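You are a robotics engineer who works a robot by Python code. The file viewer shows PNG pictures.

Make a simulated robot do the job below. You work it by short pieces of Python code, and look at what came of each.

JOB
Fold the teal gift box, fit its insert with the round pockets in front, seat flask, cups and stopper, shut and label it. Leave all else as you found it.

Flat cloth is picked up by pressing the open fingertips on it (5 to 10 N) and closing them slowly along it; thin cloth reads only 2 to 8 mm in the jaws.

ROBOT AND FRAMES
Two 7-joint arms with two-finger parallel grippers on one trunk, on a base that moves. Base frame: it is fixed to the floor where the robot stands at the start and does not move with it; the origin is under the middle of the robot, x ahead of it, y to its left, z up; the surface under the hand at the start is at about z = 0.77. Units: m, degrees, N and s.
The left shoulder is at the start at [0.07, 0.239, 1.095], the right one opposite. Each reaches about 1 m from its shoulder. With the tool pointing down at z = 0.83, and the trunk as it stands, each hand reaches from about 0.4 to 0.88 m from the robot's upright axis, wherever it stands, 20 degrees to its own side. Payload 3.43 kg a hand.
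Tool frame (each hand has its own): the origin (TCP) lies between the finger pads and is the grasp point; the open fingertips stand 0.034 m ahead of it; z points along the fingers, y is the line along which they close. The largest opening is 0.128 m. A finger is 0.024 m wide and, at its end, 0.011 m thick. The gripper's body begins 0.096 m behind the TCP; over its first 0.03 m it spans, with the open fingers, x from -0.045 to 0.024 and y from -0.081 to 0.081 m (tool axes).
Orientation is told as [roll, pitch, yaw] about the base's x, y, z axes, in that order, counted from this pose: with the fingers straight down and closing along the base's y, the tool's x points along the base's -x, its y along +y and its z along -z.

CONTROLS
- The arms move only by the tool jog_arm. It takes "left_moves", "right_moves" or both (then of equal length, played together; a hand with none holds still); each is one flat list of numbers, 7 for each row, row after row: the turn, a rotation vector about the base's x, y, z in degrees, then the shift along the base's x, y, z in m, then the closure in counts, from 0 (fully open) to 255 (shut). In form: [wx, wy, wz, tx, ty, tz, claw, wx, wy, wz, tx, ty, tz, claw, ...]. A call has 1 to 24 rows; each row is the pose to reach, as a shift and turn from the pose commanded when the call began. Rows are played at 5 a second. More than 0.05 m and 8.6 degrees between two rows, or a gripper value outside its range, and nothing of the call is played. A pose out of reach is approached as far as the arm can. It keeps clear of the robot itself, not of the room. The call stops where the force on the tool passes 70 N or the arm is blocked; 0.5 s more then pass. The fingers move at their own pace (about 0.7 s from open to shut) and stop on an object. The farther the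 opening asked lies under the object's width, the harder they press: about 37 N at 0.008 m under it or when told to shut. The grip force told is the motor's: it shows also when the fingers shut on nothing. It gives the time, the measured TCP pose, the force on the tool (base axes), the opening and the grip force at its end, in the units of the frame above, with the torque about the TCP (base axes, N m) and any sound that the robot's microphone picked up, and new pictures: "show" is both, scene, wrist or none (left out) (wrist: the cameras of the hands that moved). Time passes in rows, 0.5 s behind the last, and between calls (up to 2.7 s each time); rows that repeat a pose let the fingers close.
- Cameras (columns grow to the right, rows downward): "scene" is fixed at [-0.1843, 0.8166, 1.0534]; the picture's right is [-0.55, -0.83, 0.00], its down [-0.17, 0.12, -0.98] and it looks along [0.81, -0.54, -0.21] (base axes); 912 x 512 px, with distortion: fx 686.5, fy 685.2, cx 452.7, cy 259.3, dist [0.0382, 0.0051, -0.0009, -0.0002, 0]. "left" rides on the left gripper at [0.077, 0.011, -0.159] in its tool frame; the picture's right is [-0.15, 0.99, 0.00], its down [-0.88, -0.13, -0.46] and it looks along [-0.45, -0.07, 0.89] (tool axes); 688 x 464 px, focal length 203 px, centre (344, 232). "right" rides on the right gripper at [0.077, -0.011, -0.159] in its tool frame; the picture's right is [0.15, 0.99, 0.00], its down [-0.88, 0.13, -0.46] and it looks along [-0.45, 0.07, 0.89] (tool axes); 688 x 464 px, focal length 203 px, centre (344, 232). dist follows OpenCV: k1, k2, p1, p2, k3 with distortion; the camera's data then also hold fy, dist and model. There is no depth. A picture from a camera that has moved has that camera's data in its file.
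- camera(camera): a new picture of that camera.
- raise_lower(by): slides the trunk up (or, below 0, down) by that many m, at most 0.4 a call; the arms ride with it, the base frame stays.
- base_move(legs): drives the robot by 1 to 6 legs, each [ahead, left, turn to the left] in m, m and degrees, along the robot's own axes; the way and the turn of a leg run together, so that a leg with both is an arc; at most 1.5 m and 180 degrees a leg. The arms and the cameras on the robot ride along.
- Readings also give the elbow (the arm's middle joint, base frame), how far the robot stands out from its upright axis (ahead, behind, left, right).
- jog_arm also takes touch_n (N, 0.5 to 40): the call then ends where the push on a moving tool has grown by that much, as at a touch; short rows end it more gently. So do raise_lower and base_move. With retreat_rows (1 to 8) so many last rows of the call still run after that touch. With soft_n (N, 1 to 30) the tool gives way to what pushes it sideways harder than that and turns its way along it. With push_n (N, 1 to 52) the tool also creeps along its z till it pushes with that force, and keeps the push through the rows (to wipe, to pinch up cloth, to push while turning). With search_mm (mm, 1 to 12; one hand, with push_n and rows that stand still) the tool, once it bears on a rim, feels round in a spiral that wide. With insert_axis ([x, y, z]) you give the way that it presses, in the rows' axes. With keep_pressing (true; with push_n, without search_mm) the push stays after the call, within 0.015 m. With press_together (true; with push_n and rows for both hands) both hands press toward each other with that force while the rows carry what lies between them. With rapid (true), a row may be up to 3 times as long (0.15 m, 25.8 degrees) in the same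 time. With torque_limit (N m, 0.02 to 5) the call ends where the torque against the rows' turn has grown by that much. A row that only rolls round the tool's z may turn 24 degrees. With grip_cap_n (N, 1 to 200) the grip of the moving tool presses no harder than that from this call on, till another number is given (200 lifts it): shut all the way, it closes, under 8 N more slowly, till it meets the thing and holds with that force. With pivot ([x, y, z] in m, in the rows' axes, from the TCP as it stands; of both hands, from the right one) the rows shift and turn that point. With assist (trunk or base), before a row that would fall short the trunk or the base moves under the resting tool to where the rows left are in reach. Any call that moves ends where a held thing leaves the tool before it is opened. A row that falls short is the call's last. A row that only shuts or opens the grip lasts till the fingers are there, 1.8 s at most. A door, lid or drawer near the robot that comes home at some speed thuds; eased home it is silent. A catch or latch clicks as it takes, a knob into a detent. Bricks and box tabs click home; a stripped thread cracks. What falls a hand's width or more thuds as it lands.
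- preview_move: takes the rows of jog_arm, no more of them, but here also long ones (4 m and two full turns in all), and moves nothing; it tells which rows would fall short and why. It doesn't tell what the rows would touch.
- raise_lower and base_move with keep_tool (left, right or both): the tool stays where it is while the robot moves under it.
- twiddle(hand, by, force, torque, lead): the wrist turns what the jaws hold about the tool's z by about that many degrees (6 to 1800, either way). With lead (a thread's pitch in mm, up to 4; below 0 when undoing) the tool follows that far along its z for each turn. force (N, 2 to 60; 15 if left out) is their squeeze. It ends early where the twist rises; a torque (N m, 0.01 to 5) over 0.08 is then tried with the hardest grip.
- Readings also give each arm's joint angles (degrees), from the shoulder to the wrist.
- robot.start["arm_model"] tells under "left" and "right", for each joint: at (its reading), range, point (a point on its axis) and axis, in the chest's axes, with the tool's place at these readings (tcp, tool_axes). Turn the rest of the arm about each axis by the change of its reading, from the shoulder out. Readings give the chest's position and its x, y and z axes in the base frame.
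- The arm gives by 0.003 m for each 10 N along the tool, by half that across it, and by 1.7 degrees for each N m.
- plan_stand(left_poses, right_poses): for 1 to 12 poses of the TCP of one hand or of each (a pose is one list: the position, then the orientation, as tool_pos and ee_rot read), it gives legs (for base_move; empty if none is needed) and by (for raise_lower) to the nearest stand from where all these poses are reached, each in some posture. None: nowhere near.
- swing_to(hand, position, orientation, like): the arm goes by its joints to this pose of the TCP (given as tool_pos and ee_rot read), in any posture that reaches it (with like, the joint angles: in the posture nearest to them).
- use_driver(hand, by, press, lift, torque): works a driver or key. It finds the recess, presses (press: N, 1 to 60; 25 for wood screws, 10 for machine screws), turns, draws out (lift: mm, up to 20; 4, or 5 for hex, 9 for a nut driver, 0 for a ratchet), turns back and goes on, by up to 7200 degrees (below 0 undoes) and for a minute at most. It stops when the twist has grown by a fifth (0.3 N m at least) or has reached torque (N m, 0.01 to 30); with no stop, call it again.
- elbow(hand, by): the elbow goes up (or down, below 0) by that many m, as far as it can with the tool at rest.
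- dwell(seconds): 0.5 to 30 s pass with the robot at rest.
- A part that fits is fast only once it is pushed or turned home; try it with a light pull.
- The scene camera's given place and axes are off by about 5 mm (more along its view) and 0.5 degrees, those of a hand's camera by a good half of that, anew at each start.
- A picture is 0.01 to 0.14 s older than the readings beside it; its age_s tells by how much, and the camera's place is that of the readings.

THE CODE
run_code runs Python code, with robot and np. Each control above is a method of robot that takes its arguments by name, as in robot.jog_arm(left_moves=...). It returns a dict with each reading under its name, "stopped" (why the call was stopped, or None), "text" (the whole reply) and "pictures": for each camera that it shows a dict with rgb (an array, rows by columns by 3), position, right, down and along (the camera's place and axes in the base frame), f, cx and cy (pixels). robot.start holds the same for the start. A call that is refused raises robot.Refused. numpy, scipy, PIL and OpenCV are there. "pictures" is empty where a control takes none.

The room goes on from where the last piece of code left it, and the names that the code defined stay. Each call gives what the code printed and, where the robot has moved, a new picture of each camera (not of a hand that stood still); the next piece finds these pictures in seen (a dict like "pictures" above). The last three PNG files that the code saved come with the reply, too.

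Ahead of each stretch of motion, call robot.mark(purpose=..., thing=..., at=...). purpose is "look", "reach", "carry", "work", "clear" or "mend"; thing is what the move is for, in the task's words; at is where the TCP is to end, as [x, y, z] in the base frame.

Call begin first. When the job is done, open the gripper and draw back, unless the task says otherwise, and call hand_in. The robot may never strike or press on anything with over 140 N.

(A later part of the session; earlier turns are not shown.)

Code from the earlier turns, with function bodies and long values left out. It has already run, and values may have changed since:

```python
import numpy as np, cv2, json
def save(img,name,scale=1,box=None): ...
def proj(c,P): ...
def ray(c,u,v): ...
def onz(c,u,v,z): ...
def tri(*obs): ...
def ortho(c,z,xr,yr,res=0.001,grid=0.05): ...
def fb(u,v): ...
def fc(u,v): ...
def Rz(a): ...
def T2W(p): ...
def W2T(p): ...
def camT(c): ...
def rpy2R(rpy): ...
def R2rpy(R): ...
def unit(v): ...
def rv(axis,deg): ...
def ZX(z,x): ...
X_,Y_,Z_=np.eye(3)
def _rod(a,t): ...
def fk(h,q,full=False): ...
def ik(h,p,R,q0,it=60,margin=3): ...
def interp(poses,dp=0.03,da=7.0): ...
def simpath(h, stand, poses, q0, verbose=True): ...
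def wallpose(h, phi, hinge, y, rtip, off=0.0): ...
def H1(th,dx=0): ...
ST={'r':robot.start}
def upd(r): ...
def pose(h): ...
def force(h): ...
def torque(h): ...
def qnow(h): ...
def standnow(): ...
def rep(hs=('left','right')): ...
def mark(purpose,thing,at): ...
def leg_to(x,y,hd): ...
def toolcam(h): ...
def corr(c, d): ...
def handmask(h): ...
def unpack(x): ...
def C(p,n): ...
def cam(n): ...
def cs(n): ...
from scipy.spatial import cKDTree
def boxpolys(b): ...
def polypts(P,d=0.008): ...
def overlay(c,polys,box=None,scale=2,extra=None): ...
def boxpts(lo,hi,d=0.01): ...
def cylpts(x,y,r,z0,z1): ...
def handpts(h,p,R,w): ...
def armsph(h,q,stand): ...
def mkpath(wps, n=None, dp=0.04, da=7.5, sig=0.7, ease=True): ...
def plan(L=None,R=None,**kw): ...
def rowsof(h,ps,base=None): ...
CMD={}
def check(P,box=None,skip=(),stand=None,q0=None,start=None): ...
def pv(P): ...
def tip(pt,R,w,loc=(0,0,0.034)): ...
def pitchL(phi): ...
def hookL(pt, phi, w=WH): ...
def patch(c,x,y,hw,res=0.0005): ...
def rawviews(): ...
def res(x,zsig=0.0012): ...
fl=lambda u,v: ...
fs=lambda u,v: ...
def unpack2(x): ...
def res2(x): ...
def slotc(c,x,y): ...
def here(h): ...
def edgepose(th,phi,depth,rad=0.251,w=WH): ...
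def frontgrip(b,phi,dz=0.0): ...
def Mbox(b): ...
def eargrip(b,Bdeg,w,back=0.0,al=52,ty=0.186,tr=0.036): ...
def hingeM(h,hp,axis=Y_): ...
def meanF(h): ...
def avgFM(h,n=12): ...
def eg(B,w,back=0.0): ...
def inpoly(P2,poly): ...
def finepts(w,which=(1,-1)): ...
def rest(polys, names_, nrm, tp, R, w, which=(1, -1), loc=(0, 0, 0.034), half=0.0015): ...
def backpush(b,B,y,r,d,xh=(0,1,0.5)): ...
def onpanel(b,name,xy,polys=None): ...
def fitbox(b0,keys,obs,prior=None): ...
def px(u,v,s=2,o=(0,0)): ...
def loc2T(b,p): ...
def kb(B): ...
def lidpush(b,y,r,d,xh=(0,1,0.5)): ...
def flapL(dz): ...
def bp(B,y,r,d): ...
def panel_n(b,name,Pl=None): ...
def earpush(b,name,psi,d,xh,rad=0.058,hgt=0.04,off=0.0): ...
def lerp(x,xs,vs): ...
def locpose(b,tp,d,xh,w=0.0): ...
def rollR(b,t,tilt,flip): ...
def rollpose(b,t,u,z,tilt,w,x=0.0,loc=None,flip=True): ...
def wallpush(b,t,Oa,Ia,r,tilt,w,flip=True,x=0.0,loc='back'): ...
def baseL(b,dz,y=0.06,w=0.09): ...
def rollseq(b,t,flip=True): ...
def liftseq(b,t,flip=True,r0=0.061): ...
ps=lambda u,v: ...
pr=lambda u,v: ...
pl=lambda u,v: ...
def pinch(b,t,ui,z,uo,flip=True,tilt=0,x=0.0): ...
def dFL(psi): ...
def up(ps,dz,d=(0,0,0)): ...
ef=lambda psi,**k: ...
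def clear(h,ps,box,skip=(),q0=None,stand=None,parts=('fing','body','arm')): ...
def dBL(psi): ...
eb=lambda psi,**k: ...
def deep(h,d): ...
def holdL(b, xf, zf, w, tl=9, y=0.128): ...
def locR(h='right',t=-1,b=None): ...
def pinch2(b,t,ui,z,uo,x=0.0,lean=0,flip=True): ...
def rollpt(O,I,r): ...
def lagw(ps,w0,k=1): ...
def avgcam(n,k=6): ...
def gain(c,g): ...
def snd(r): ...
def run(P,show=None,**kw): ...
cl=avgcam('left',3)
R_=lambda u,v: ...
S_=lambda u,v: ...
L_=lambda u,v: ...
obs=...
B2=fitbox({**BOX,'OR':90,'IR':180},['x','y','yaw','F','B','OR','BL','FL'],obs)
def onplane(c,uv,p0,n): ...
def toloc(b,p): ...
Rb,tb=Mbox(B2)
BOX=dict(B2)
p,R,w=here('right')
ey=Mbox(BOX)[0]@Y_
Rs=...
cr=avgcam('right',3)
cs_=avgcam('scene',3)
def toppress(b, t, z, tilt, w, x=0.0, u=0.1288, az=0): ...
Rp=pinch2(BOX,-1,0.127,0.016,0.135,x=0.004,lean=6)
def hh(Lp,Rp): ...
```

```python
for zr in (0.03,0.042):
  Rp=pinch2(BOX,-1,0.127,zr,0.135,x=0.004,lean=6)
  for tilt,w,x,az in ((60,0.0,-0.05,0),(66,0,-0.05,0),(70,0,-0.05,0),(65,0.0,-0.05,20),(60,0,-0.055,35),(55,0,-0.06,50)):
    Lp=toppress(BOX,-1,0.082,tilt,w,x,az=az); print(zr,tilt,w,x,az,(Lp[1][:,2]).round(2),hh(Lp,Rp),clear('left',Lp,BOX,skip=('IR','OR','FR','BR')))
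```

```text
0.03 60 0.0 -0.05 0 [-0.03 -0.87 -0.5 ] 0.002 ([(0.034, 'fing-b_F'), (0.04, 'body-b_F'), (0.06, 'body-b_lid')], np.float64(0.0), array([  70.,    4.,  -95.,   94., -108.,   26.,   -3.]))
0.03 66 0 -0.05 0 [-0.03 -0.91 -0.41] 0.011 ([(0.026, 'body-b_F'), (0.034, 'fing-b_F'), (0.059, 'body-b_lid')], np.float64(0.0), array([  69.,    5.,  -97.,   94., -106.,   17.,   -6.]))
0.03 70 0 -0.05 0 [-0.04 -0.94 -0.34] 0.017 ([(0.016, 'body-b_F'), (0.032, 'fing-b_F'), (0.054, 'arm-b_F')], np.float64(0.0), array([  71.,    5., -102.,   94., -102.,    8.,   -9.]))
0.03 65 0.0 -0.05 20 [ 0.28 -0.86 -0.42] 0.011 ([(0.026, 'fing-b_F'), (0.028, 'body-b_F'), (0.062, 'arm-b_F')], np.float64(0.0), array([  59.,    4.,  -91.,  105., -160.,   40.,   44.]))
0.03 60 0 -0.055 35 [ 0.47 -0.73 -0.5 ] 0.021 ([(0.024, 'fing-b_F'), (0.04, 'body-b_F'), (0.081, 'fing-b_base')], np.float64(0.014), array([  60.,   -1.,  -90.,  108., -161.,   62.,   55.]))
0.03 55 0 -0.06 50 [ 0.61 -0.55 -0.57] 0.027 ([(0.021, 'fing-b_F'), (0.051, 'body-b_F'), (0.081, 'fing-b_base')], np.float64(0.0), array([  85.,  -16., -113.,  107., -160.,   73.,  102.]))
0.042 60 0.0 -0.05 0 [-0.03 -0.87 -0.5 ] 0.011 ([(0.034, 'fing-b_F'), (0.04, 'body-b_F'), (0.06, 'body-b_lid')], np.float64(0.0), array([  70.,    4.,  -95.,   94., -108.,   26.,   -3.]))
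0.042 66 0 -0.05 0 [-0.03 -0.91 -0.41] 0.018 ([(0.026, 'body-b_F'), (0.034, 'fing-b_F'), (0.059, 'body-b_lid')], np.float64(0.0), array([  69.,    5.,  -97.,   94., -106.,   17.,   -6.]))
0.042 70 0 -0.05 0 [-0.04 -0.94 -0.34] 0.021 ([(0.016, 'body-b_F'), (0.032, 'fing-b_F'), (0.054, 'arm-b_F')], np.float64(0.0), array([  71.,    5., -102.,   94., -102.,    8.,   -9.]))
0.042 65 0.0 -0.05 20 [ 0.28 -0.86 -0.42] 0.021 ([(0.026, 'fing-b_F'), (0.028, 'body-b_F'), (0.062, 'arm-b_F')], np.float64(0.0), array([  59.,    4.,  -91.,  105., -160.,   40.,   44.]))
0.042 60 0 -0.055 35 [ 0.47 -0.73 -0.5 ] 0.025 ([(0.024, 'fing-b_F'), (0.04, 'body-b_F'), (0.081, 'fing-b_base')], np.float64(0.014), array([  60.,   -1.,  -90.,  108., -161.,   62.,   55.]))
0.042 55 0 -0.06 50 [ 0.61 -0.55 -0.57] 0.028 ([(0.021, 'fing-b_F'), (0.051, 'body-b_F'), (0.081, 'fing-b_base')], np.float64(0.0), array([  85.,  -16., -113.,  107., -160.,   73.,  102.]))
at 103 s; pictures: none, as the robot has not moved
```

```python
Rp=pinch2(BOX,-1,0.127,0.019,0.135,x=0.004,lean=5)
for tilt,w,x,az in ((62,0,-0.068,10),(66,0,-0.068,10),(62,0,-0.068,20),(66,0,-0.068,20),(58,0,-0.068,28),(54,0,-0.068,35),(50,0,-0.068,42)):
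    Lp=toppress(BOX,-1,0.082,tilt,w,x,az=az); print(tilt,w,x,az,(Lp[1][:,2]).round(2),hh(Lp,Rp),clear('left',Lp,BOX,skip=('IR','OR','FR','BR')))
print(robot.start['arm_model']['left'].keys() if isinstance(robot.start['arm_model']['left'],dict) else '')
print([j['range'] for j in robot.start['arm_model']['left']['joints']] if 'joints' in robot.start['arm_model']['left'] else robot.start['arm_model']['left'])
```

```text
62 0 -0.068 10 [ 0.12 -0.87 -0.47] 0.008 ([(0.016, 'fing-b_F'), (0.035, 'body-b_F'), (0.07, 'arm-b_F')], np.float64(0.0), array([  64.,    4.,  -93.,  103., -142.,   33.,   30.]))
66 0 -0.068 10 [ 0.12 -0.91 -0.41] 0.011 ([(0.016, 'fing-b_F'), (0.026, 'body-b_F'), (0.057, 'arm-b_F')], np.float64(0.0), array([  61.,    6.,  -92.,  103., -145.,   30.,   29.]))
62 0 -0.068 20 [ 0.27 -0.84 -0.47] 0.018 ([(0.016, 'fing-b_F'), (0.035, 'body-b_F'), (0.075, 'arm-b_F')], np.float64(0.0), array([  61.,    3.,  -93.,  108., -158.,   44.,   47.]))
66 0 -0.068 20 [ 0.28 -0.87 -0.41] 0.021 ([(0.016, 'fing-b_F'), (0.026, 'body-b_F'), (0.063, 'arm-b_F')], np.float64(0.0), array([  52.,    4.,  -85.,  108., -160.,   43.,   36.]))
58 0 -0.068 28 [ 0.37 -0.76 -0.53] 0.02 ([(0.016, 'fing-b_F'), (0.044, 'body-b_F'), (0.081, 'fing-b_base')], np.float64(0.0), array([  58.,   -1.,  -89.,  109., -161.,   58.,   49.]))
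54 0 -0.068 35 [ 0.44 -0.68 -0.59] 0.021 ([(0.016, 'fing-b_F'), (0.053, 'body-b_F'), (0.081, 'fing-b_base')], np.float64(0.0), array([  69.,   -5.,  -98.,  109., -160.,   64.,   68.]))
50 0 -0.068 42 [ 0.49 -0.59 -0.64] 0.021 ([(0.017, 'fing-b_F'), (0.061, 'body-b_F'), (0.081, 'fing-b_base')], np.float64(0.0), array([  73.,  -10., -100.,  107., -156.,   71.,   76.]))
dict_keys(['at', 'range', 'point', 'axis', 'slides', 'tcp', 'tool_axes'])
{'at': [89.86, 44.32, -69.11, 110.59, -82.68, 109.38, -112.49], 'range': [[-66.0, 170.0], [-23.0, 147.0], [-147.0, 147.0], [2.0, 144.0], [-164.0, 164.0], [-115.0, 115.0], [-172.0, 172.0]], 'point': [[0.0652, 0.1631, 0.0007], [0.0652, 0.2393, 0.0007], [0.1571, 0.3291, 0.0009], [0.3929, 0.5168, 0.013], [0.4609, 0.4366, 0.0532], [0.543, 0.2371, 0.1297], [0.5435, 0.2371, 0.0747]], 'axis': [[0.0, -1.0, -0.0001], [-0.002, -0.0001, 1.0], [-0.7154, -0.6987, -0.0015], [0.251, -0.255, -0.9338], [-0.3588, 0.8715, -0.3344], [0.9237, 0.383, 0.0072], [-0.0077, -0.0002, 1.0]], 'slides': [False, False, False, False, False, False, False], 'tcp': [0.5449, 0.2372, -0.1063], 'tool_axes': [[-1.0, -0.0006, -0.0077], [-0.0006, 1.0, 0.0002], [0.0077, 0.0002, -1.0]]}
at 103 s; pictures: none, as the robot has not moved
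```

```python
l=locR(); p,R,w=here('right'); Rb,tb=Mbox(BOX)
print('cmd',toloc(BOX,p+R[:,2]*0.034))
Rs=[pinch2(BOX,-1,a,z,b_,x=0.003,lean=5.5) for a,z,b_ in ((0.120,0.021,0.138),(0.122,0.016,0.138),(0.125,0.014,0.137),(0.1285,0.014,0.135))]
p,R,w=here('left')
Lt=toppress(BOX,-1,0.092,63,0.0,-0.068,az=18)
wps=[(p+Rb@np.array([-0.003,0,0.014]),R,w+0.004),(p+Rb@np.array([-0.002,0,0.045]),R,w),
     toppress(BOX,-1,0.128,25,0.05,-0.05,u=-0.07,az=5),toppress(BOX,-1,0.112,58,0.0,-0.068,u=0.06,az=15),Lt]
Lp=plan(L=wps,sig=0.5)['left']
P={'left':[here('left')]*3+Lp}; P['right']=Rs+[Rs[-1]]*(len(P['left'])-len(Rs))
check(P,box=BOX,skip=('IR','OR','FR','BR','base'))
pv(P)
```

```text
cmd [ 0.0029 -0.1287  0.027 ]
rows 16 ik {'left': array([0.   , 0.003]), 'right': array([0., 0.])} q {'left': array([  58.,    3.,  -87.,  108., -154.,   44.,   37.]), 'right': array([  69.,   61.,  -84.,  117., -110.,   81.,   61.])}
  near: l-fing-b_BL 0.002@0, l-fing-b_F 0.005@3, l-fing-b_FL 0.007@3, lfing-r-body 0.009@12, r-fing-table 0.014@2, r-body-b_DR 0.019@3, r-body-b_lid 0.020@2, r-body-b_tuck 0.026@0, lbody-r-body 0.034@15
every row is in reach
at 103 s; pictures: scene
```

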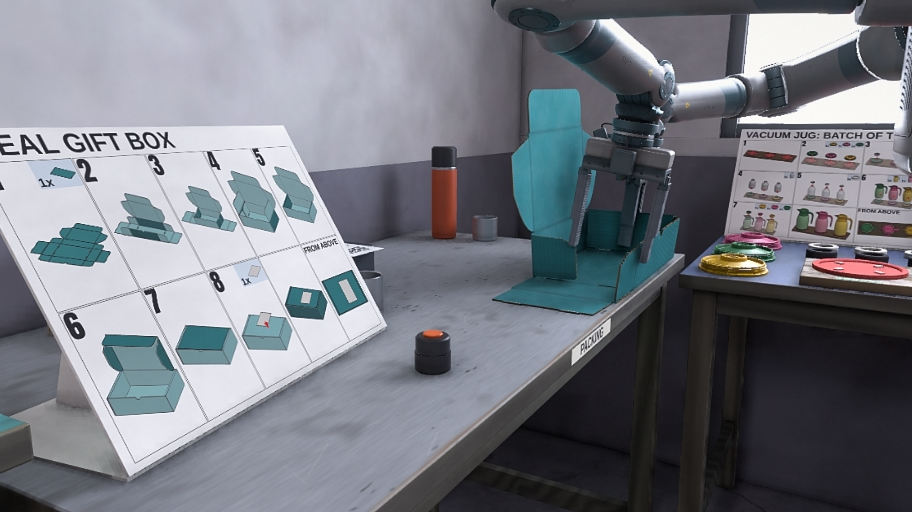

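```python
CMD.pop('right')
Rs=[pinch2(BOX,-1,a,z,b_,x=0.003,lean=5.5) for a,z,b_ in ((0.120,0.024,0.138),(0.122,0.018,0.138),(0.125,0.017,0.137),(0.1285,0.017,0.135))]
wps[3]=toppress(BOX,-1,0.104,58,0.0,-0.07,u=0.05,az=16)
Lp=plan(L=wps,sig=0.5)['left']
P={'left':[here('left')]*3+Lp}; P['right']=Rs+[Rs[-1]]*(len(P['left'])-len(Rs))
check(P,box=BOX,skip=('IR','OR','FR','BR','base'))
mark('reach','top of the right side wall',Lt[0])
r=run(P); rep(); print(locR())
CS={n:cam(n) for n in ['scene','left','right']}
save(overlay(CS['scene'],boxpolys(BOX),(490,160,710,330),5),'s.png')
save(overlay(CS['left'],boxpolys(BOX),(150,60,550,330),3),'l.png')
```

```text
rows 16 ik {'left': array([0.   , 0.003]), 'right': array([0., 0.])} q {'left': array([  58.,    3.,  -87.,  108., -154.,   44.,   37.]), 'right': array([  69.,   61.,  -84.,  117., -109.,   81.,   61.])}
  near: l-fing-b_BL 0.002@0, l-fing-b_F 0.005@3, l-fing-b_FL 0.007@3, lfing-r-body 0.011@14, r-fing-table 0.017@2, r-body-b_DR 0.019@2, r-body-b_lid 0.020@2, r-body-b_tuck 0.026@0, lbody-r-body 0.034@15
t 107.0 stopped: None []
  l p [-0.1369 -0.1922  0.8981] z [ 0.238 -0.858 -0.456] x [ 0.124 -0.438  0.89 ] F [ 0.9 -0.2  0.5] M [0.02 0.04 0.03] w 0.0 g 28.8 q [  58.    4.  -87.  108. -154.   45.   38.]
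  r p [-0.0621 -0.2194  0.8319] z [ 0.092 -0.007 -0.996] x [ 0.995 -0.042  0.092] F [ 0.7 -0.9  6.1] M [-0.07 -0.07 -0.13] w 0.0087 g 14.7 q [  69.   60.  -84.  118. -109.   82.   62.]
{'x': np.float64(0.0039), 'ui': np.float64(0.1258), 'uo': np.float64(0.1345), 'z': np.float64(0.018)}
at 107 s; pictures: scene, right, left, s.png, l.png
```

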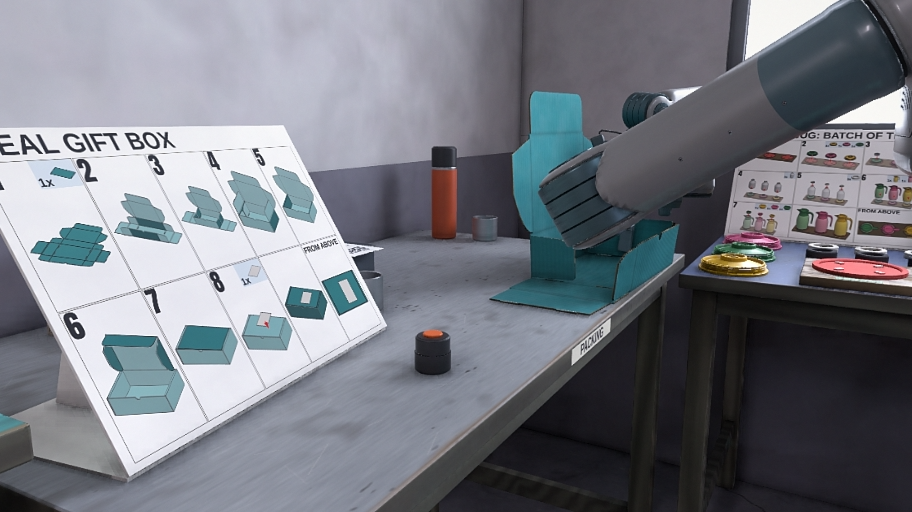

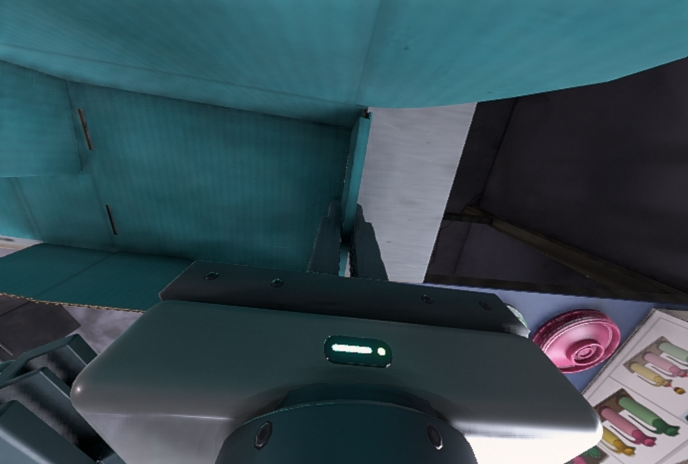

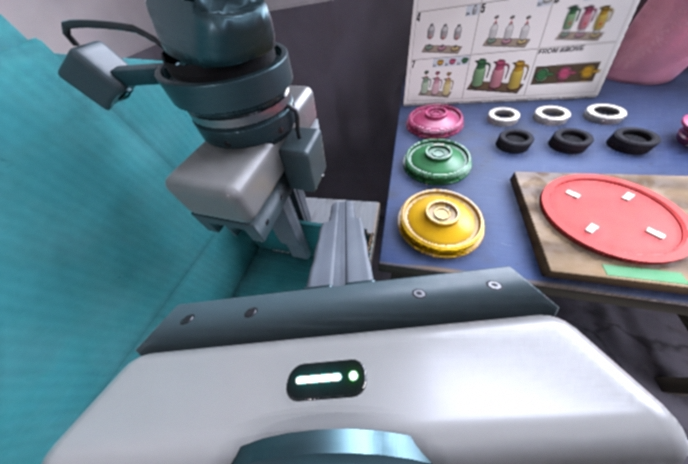

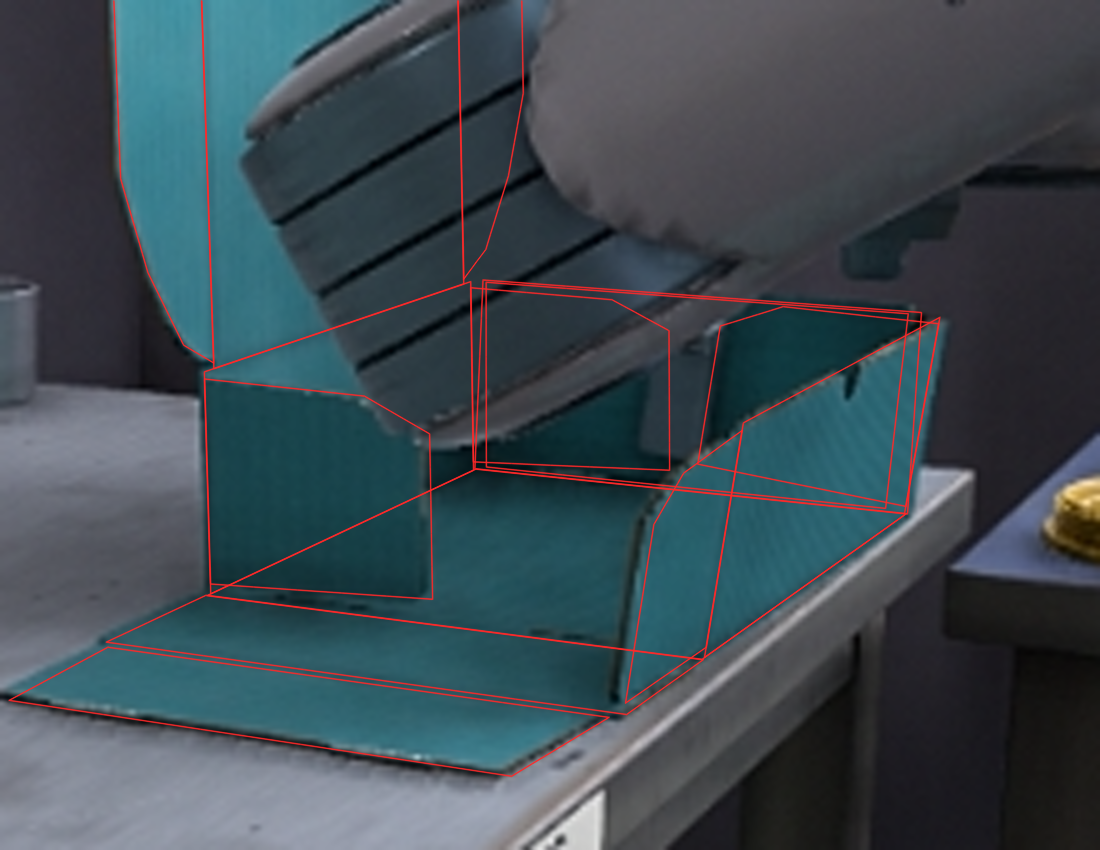

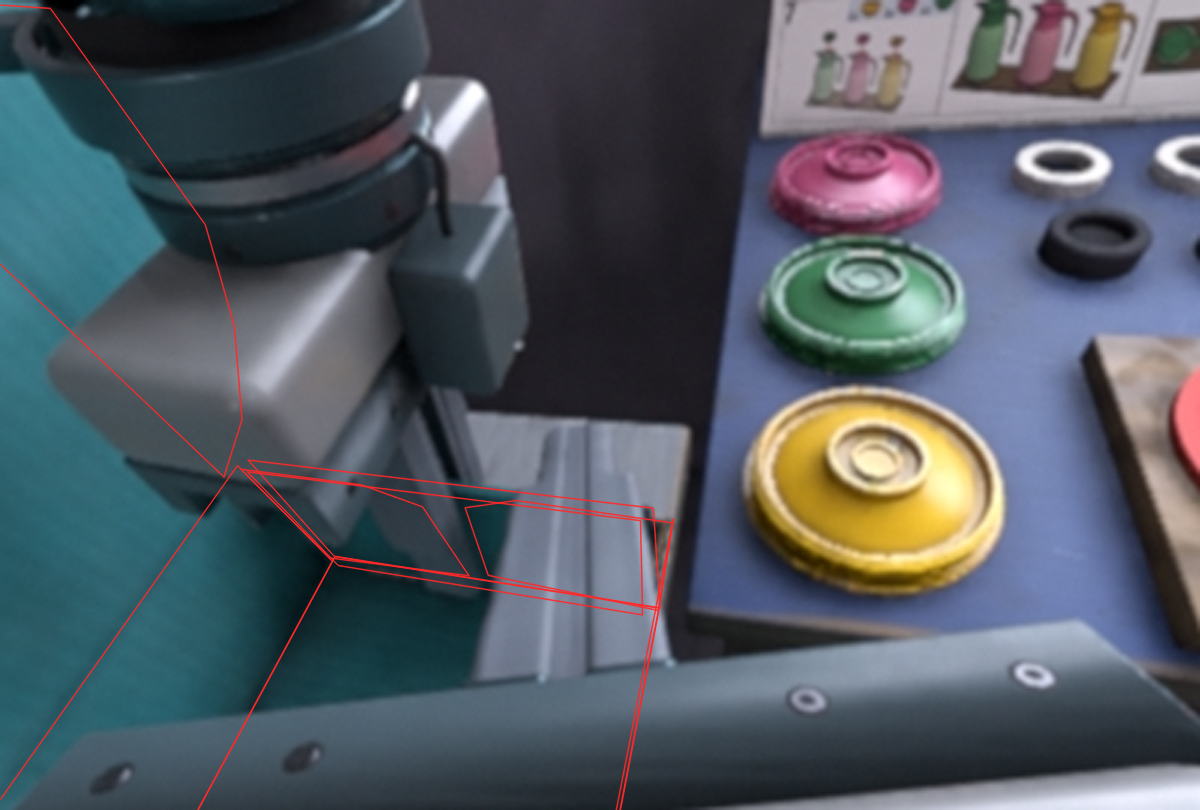

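```python
Ls=[toppress(BOX,-1,z,63,0.0,-0.068,u=0.128,az=18) for z in (0.086,0.082,0.079,0.076,0.073,0.070,0.067,0.064)]
mark('work','top of the right side wall (press down)',Ls[2][0])
r=run({'left':Ls},touch_n=35); rep(); print(locR())
p,R=pose('left'); print(toloc(BOX,p+R@np.array([-0.012,0,0.034])))
cr=avgcam('right',3); cs_=avgcam('scene',3)
save(gain(cr,1.6)['rgb'],'r.png',8,(290,90,410,230))
save(gain(cs_,1.6)['rgb'],'s.png',10,(570,205,690,285))
```

```text
off left [ 0.     -0.0014  0.0162]
t 108.9 stopped: None []
  l p [-0.1375 -0.1923  0.8863] z [ 0.24  -0.877 -0.416] x [ 0.105 -0.403  0.909] F [-0.3 -1.3 32.5] M [-0.82 -0.34  0.  ] w 0.0 g 28.7 q [  56.    4.  -88.  107. -157.   41.   37.]
  r p [-0.0621 -0.2194  0.8317] z [ 0.092 -0.008 -0.996] x [ 0.995 -0.044  0.092] F [ 3.3 -1.3  4.2] M [-0.03  0.01 -0.15] w 0.0089 g 14.5 q [  69.   60.  -84.  117. -109.   82.   61.]
{'x': np.float64(0.0039), 'ui': np.float64(0.1257), 'uo': np.float64(0.1346), 'z': np.float64(0.0178)}
[-0.0677 -0.1305  0.0812]
at 109 s; pictures: scene, left, r.png, s.png
```

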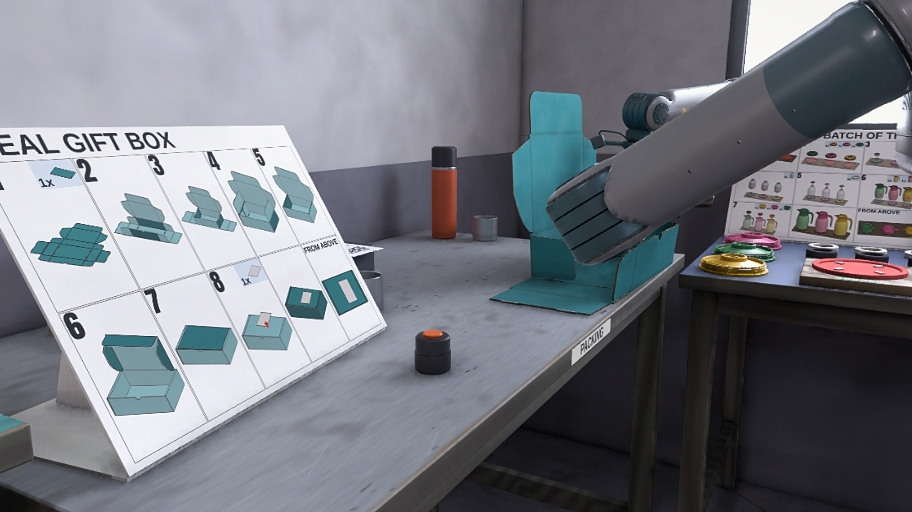

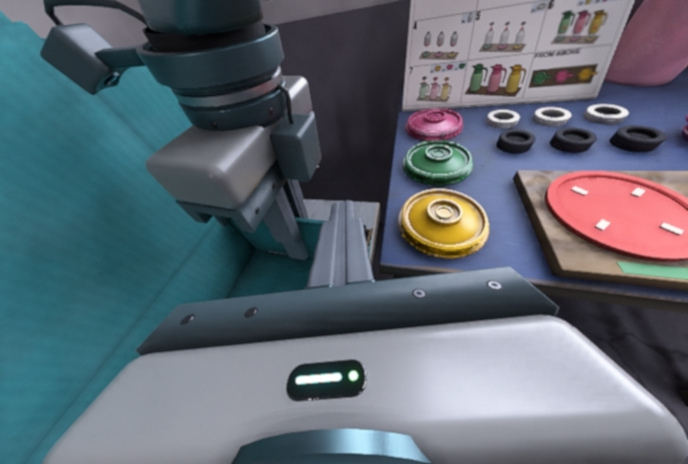

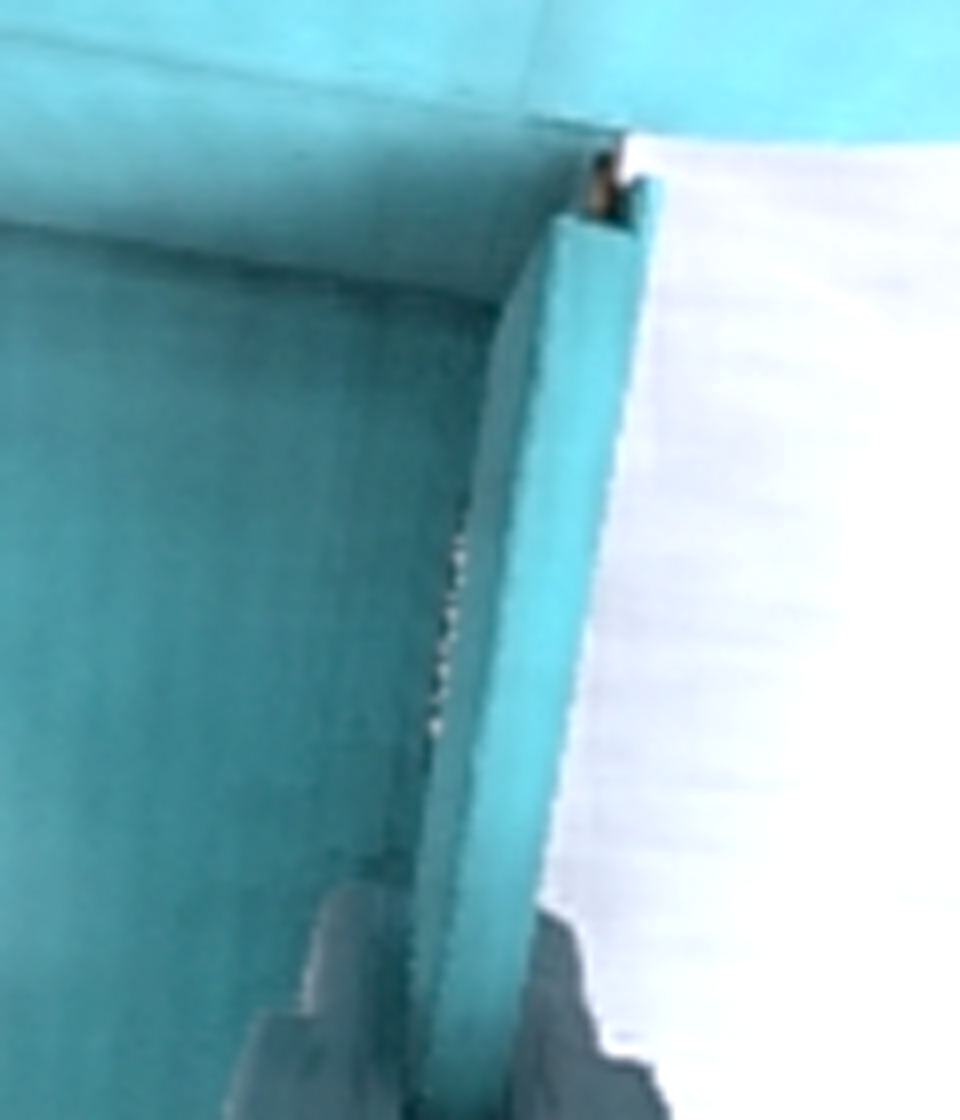

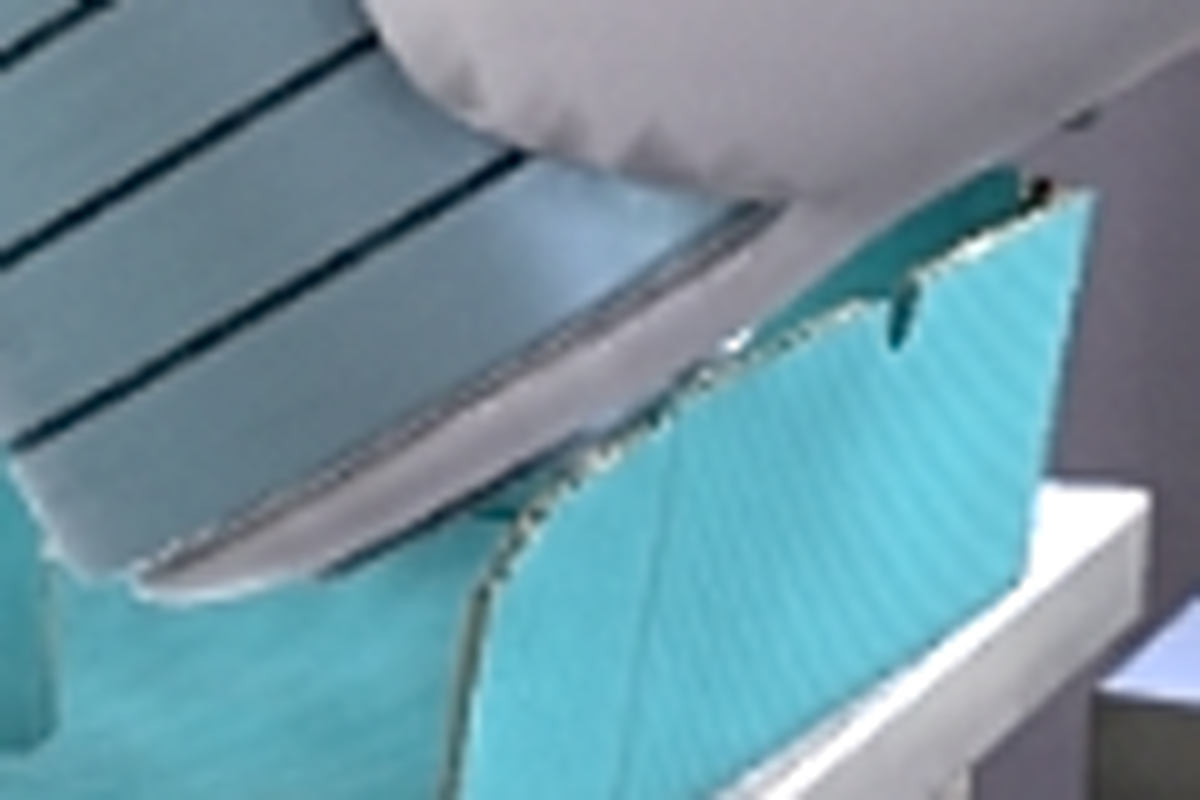

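```python
p,R,w=here('right')
r=run({'right':[(p,R,0.0105)]*3}); rep(); print(locR())
p,R=pose('left'); print(toloc(BOX,p+R@np.array([-0.012,0,0.034])))
cr=avgcam('right',3); cs_=avgcam('scene',3); cl=avgcam('left',3)
save(gain(cr,1.6)['rgb'],'r.png',8,(290,90,410,230))
save(gain(cs_,1.6)['rgb'],'s.png',10,(570,205,690,285))
save(gain(cl,1.6)['rgb'],'l.png',8,(230,190,390,300))
```

```text
> left_mean force: [0.25, -0.55, 33.66]
  > right_mean force: [-0.51, 0.93, 0.4]
t 110.8 stopped: None []
  l p [-0.1374 -0.1926  0.8859] z [ 0.243 -0.879 -0.411] x [ 0.103 -0.398  0.911] F [ 0.8 -0.5 34.5] M [-0.83 -0.32  0.03] w 0.0 g 28.5 q [  56.    4.  -88.  107. -157.   41.   37.]
  r p [-0.0625 -0.2186  0.8321] z [ 0.092 -0.006 -0.996] x [ 0.995 -0.044  0.092] F [-0.3  1.1 -0.4] M [ 0.06  0.01 -0.03] w 0.011 g 0.1 q [  69.   60.  -84.  117. -109.   82.   61.]
{'x': np.float64(0.0035), 'ui': np.float64(0.1238), 'uo': np.float64(0.1348), 'z': np.float64(0.0182)}
[-0.0676 -0.1309  0.081 ]
at 111 s; pictures: scene, r.png, s.png, l.png
```

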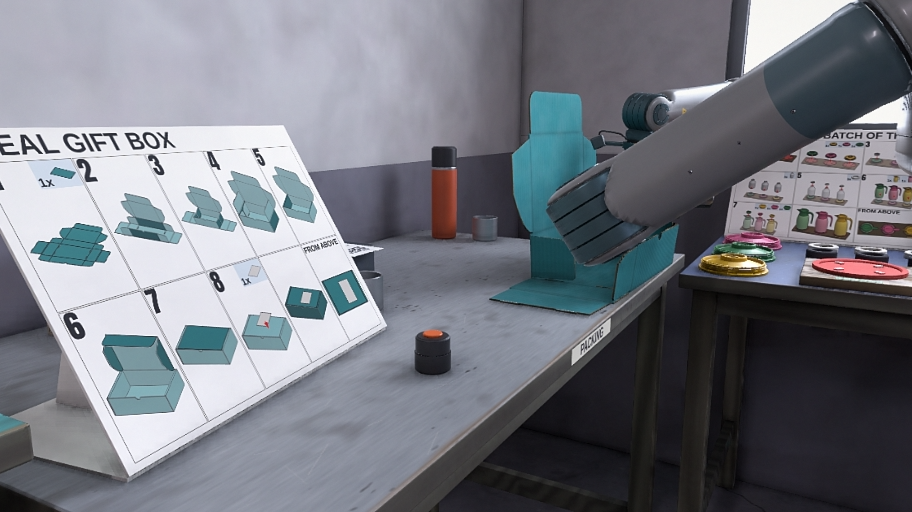

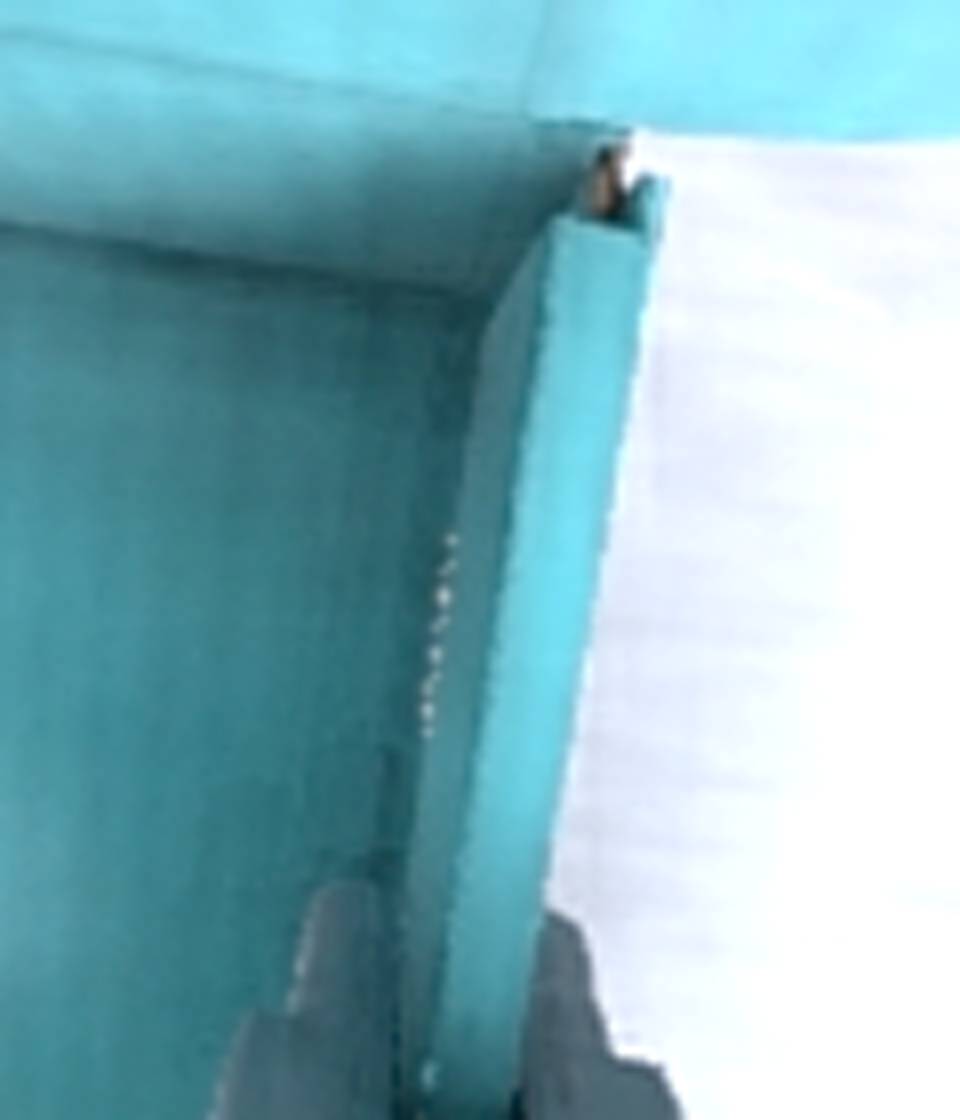

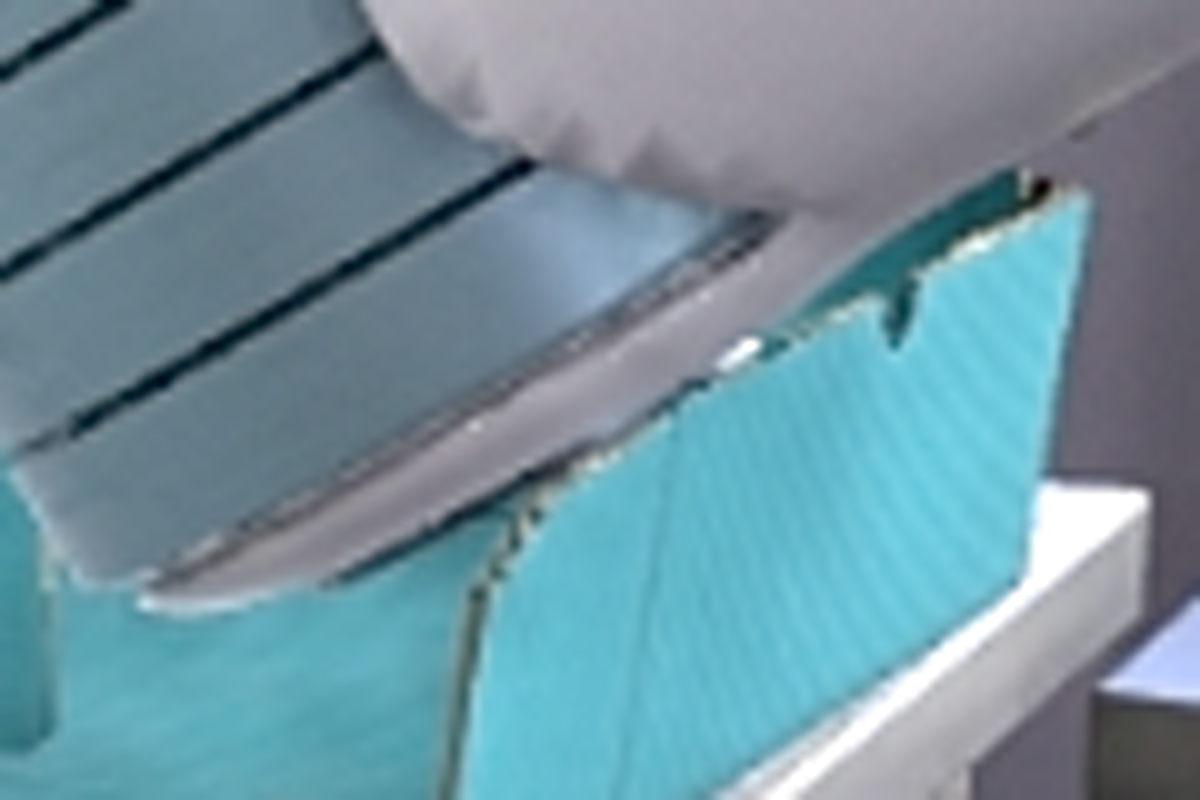

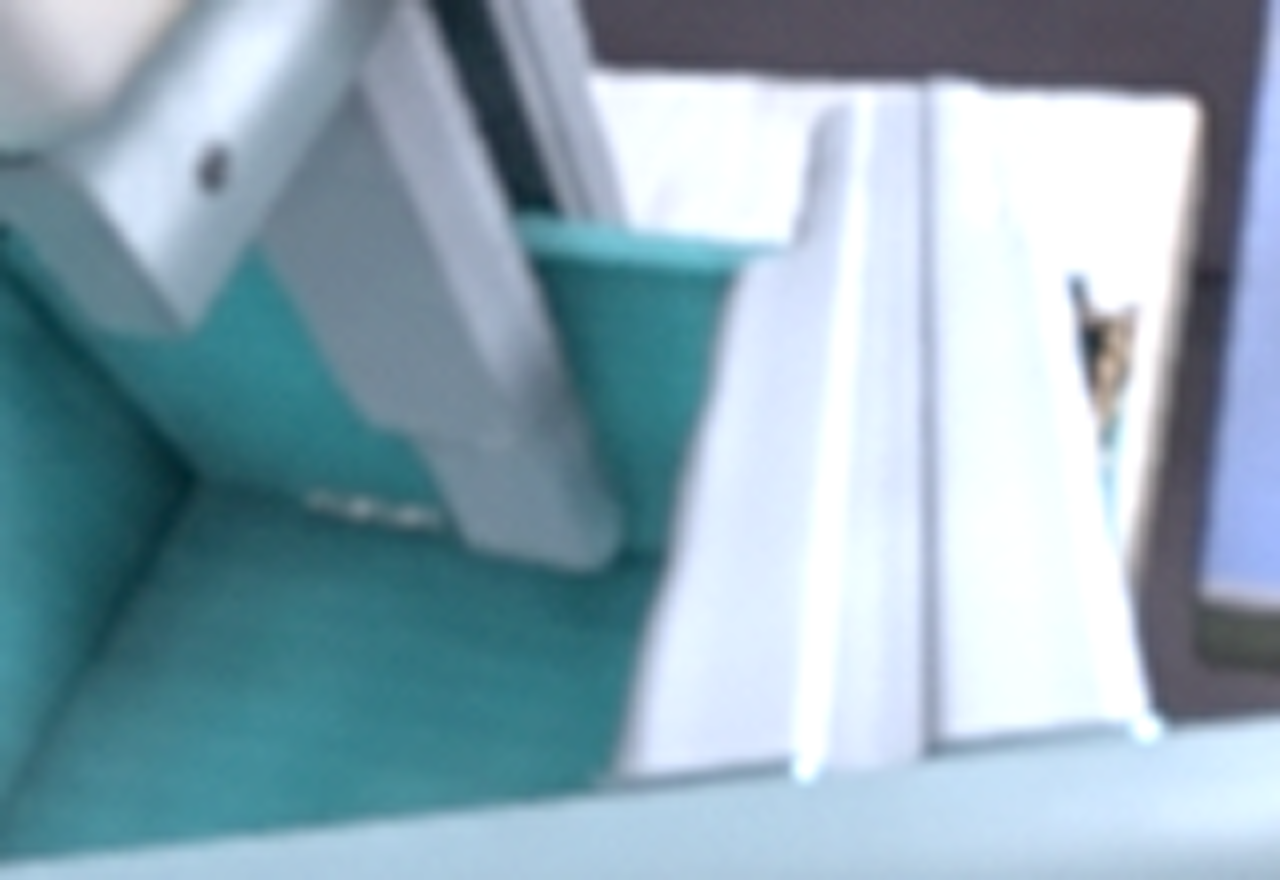

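```python
print([k for k in ST['r'] if k!='pictures'])
LOG=[]
_upd=upd
def upd(r):
    LOG.append(r['text']); return _upd(r)
p,R,w=here('left'); ey=Mbox(BOX)[0]@Y_
Ls=[(p-Z_*d+ey*0.0015,R,w) for d in (0.004,0.008,0.011,0.011,0.011,0.011)]
r=run({'left':Ls}); rep(); print(locR())
p,R=pose('left'); print(toloc(BOX,p+R@np.array([-0.012,0,0.034])))
cr=avgcam('right',3); cs_=avgcam('scene',3); cl=avgcam('left',3)
save(gain(cr,1.6)['rgb'],'r.png',8,(290,90,410,230))
save(gain(cs_,1.6)['rgb'],'s.png',10,(570,205,690,285))
save(gain(cl,1.6)['rgb'],'l.png',8,(230,190,390,300))
```

```text
['stopped', 'text', 'time_s', 'left_tool_pos', 'left_ee_rot', 'left_wrist_force', 'left_wrist_torque', 'left_gripper_width', 'left_grasp_force', 'left_joint angles', 'left_elbow', 'right_tool_pos', 'right_ee_rot', 'right_wrist_force', 'right_wrist_torque', 'right_gripper_width', 'right_grasp_force', 'right_joint angles', 'right_elbow', 'trunk travel left (down, up)', 'robot x, y, heading', 'stands out', 'chest position', 'chest axes', 'arm_model', "left joints allow a turn about the tool's z of", "right joints allow a turn about the tool's z of", 'stopped in row 4 (right hand)', 'left_mean force', 'right_mean force', 'right_still pressing with', 'left_still pressing with', 'stopped in row 5 (right hand)']
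off left [ 0.0012 -0.0032  0.0264]
  > left_mean force: [3.72, -2.31, 51.65]
  > right_mean force: [-0.26, 1.57, -0.2]
t 112.1 stopped: None []
  l p [-0.1363 -0.1926  0.8855] z [ 0.244 -0.891 -0.382] x [ 0.088 -0.372  0.924] F [ 1.5 -4.  52.8] M [-1.37 -0.57 -0.02] w 0.0 g 28.2 q [  54.    5.  -87.  107. -159.   39.   36.]
  r p [-0.063  -0.2206  0.8315] z [ 0.094 -0.009 -0.996] x [ 0.995 -0.044  0.094] F [ 0.3  0.8 -0.1] M [ 0.04 -0.02 -0.01] w 0.0109 g 0.7 q [  69.   60.  -84.  117. -109.   82.   61.]
{'x': np.float64(0.0031), 'ui': np.float64(0.1259), 'uo': np.float64(0.1368), 'z': np.float64(0.0177)}
[-0.0662 -0.1316  0.0814]
at 112 s; pictures: scene, r.png, s.png, l.png
```

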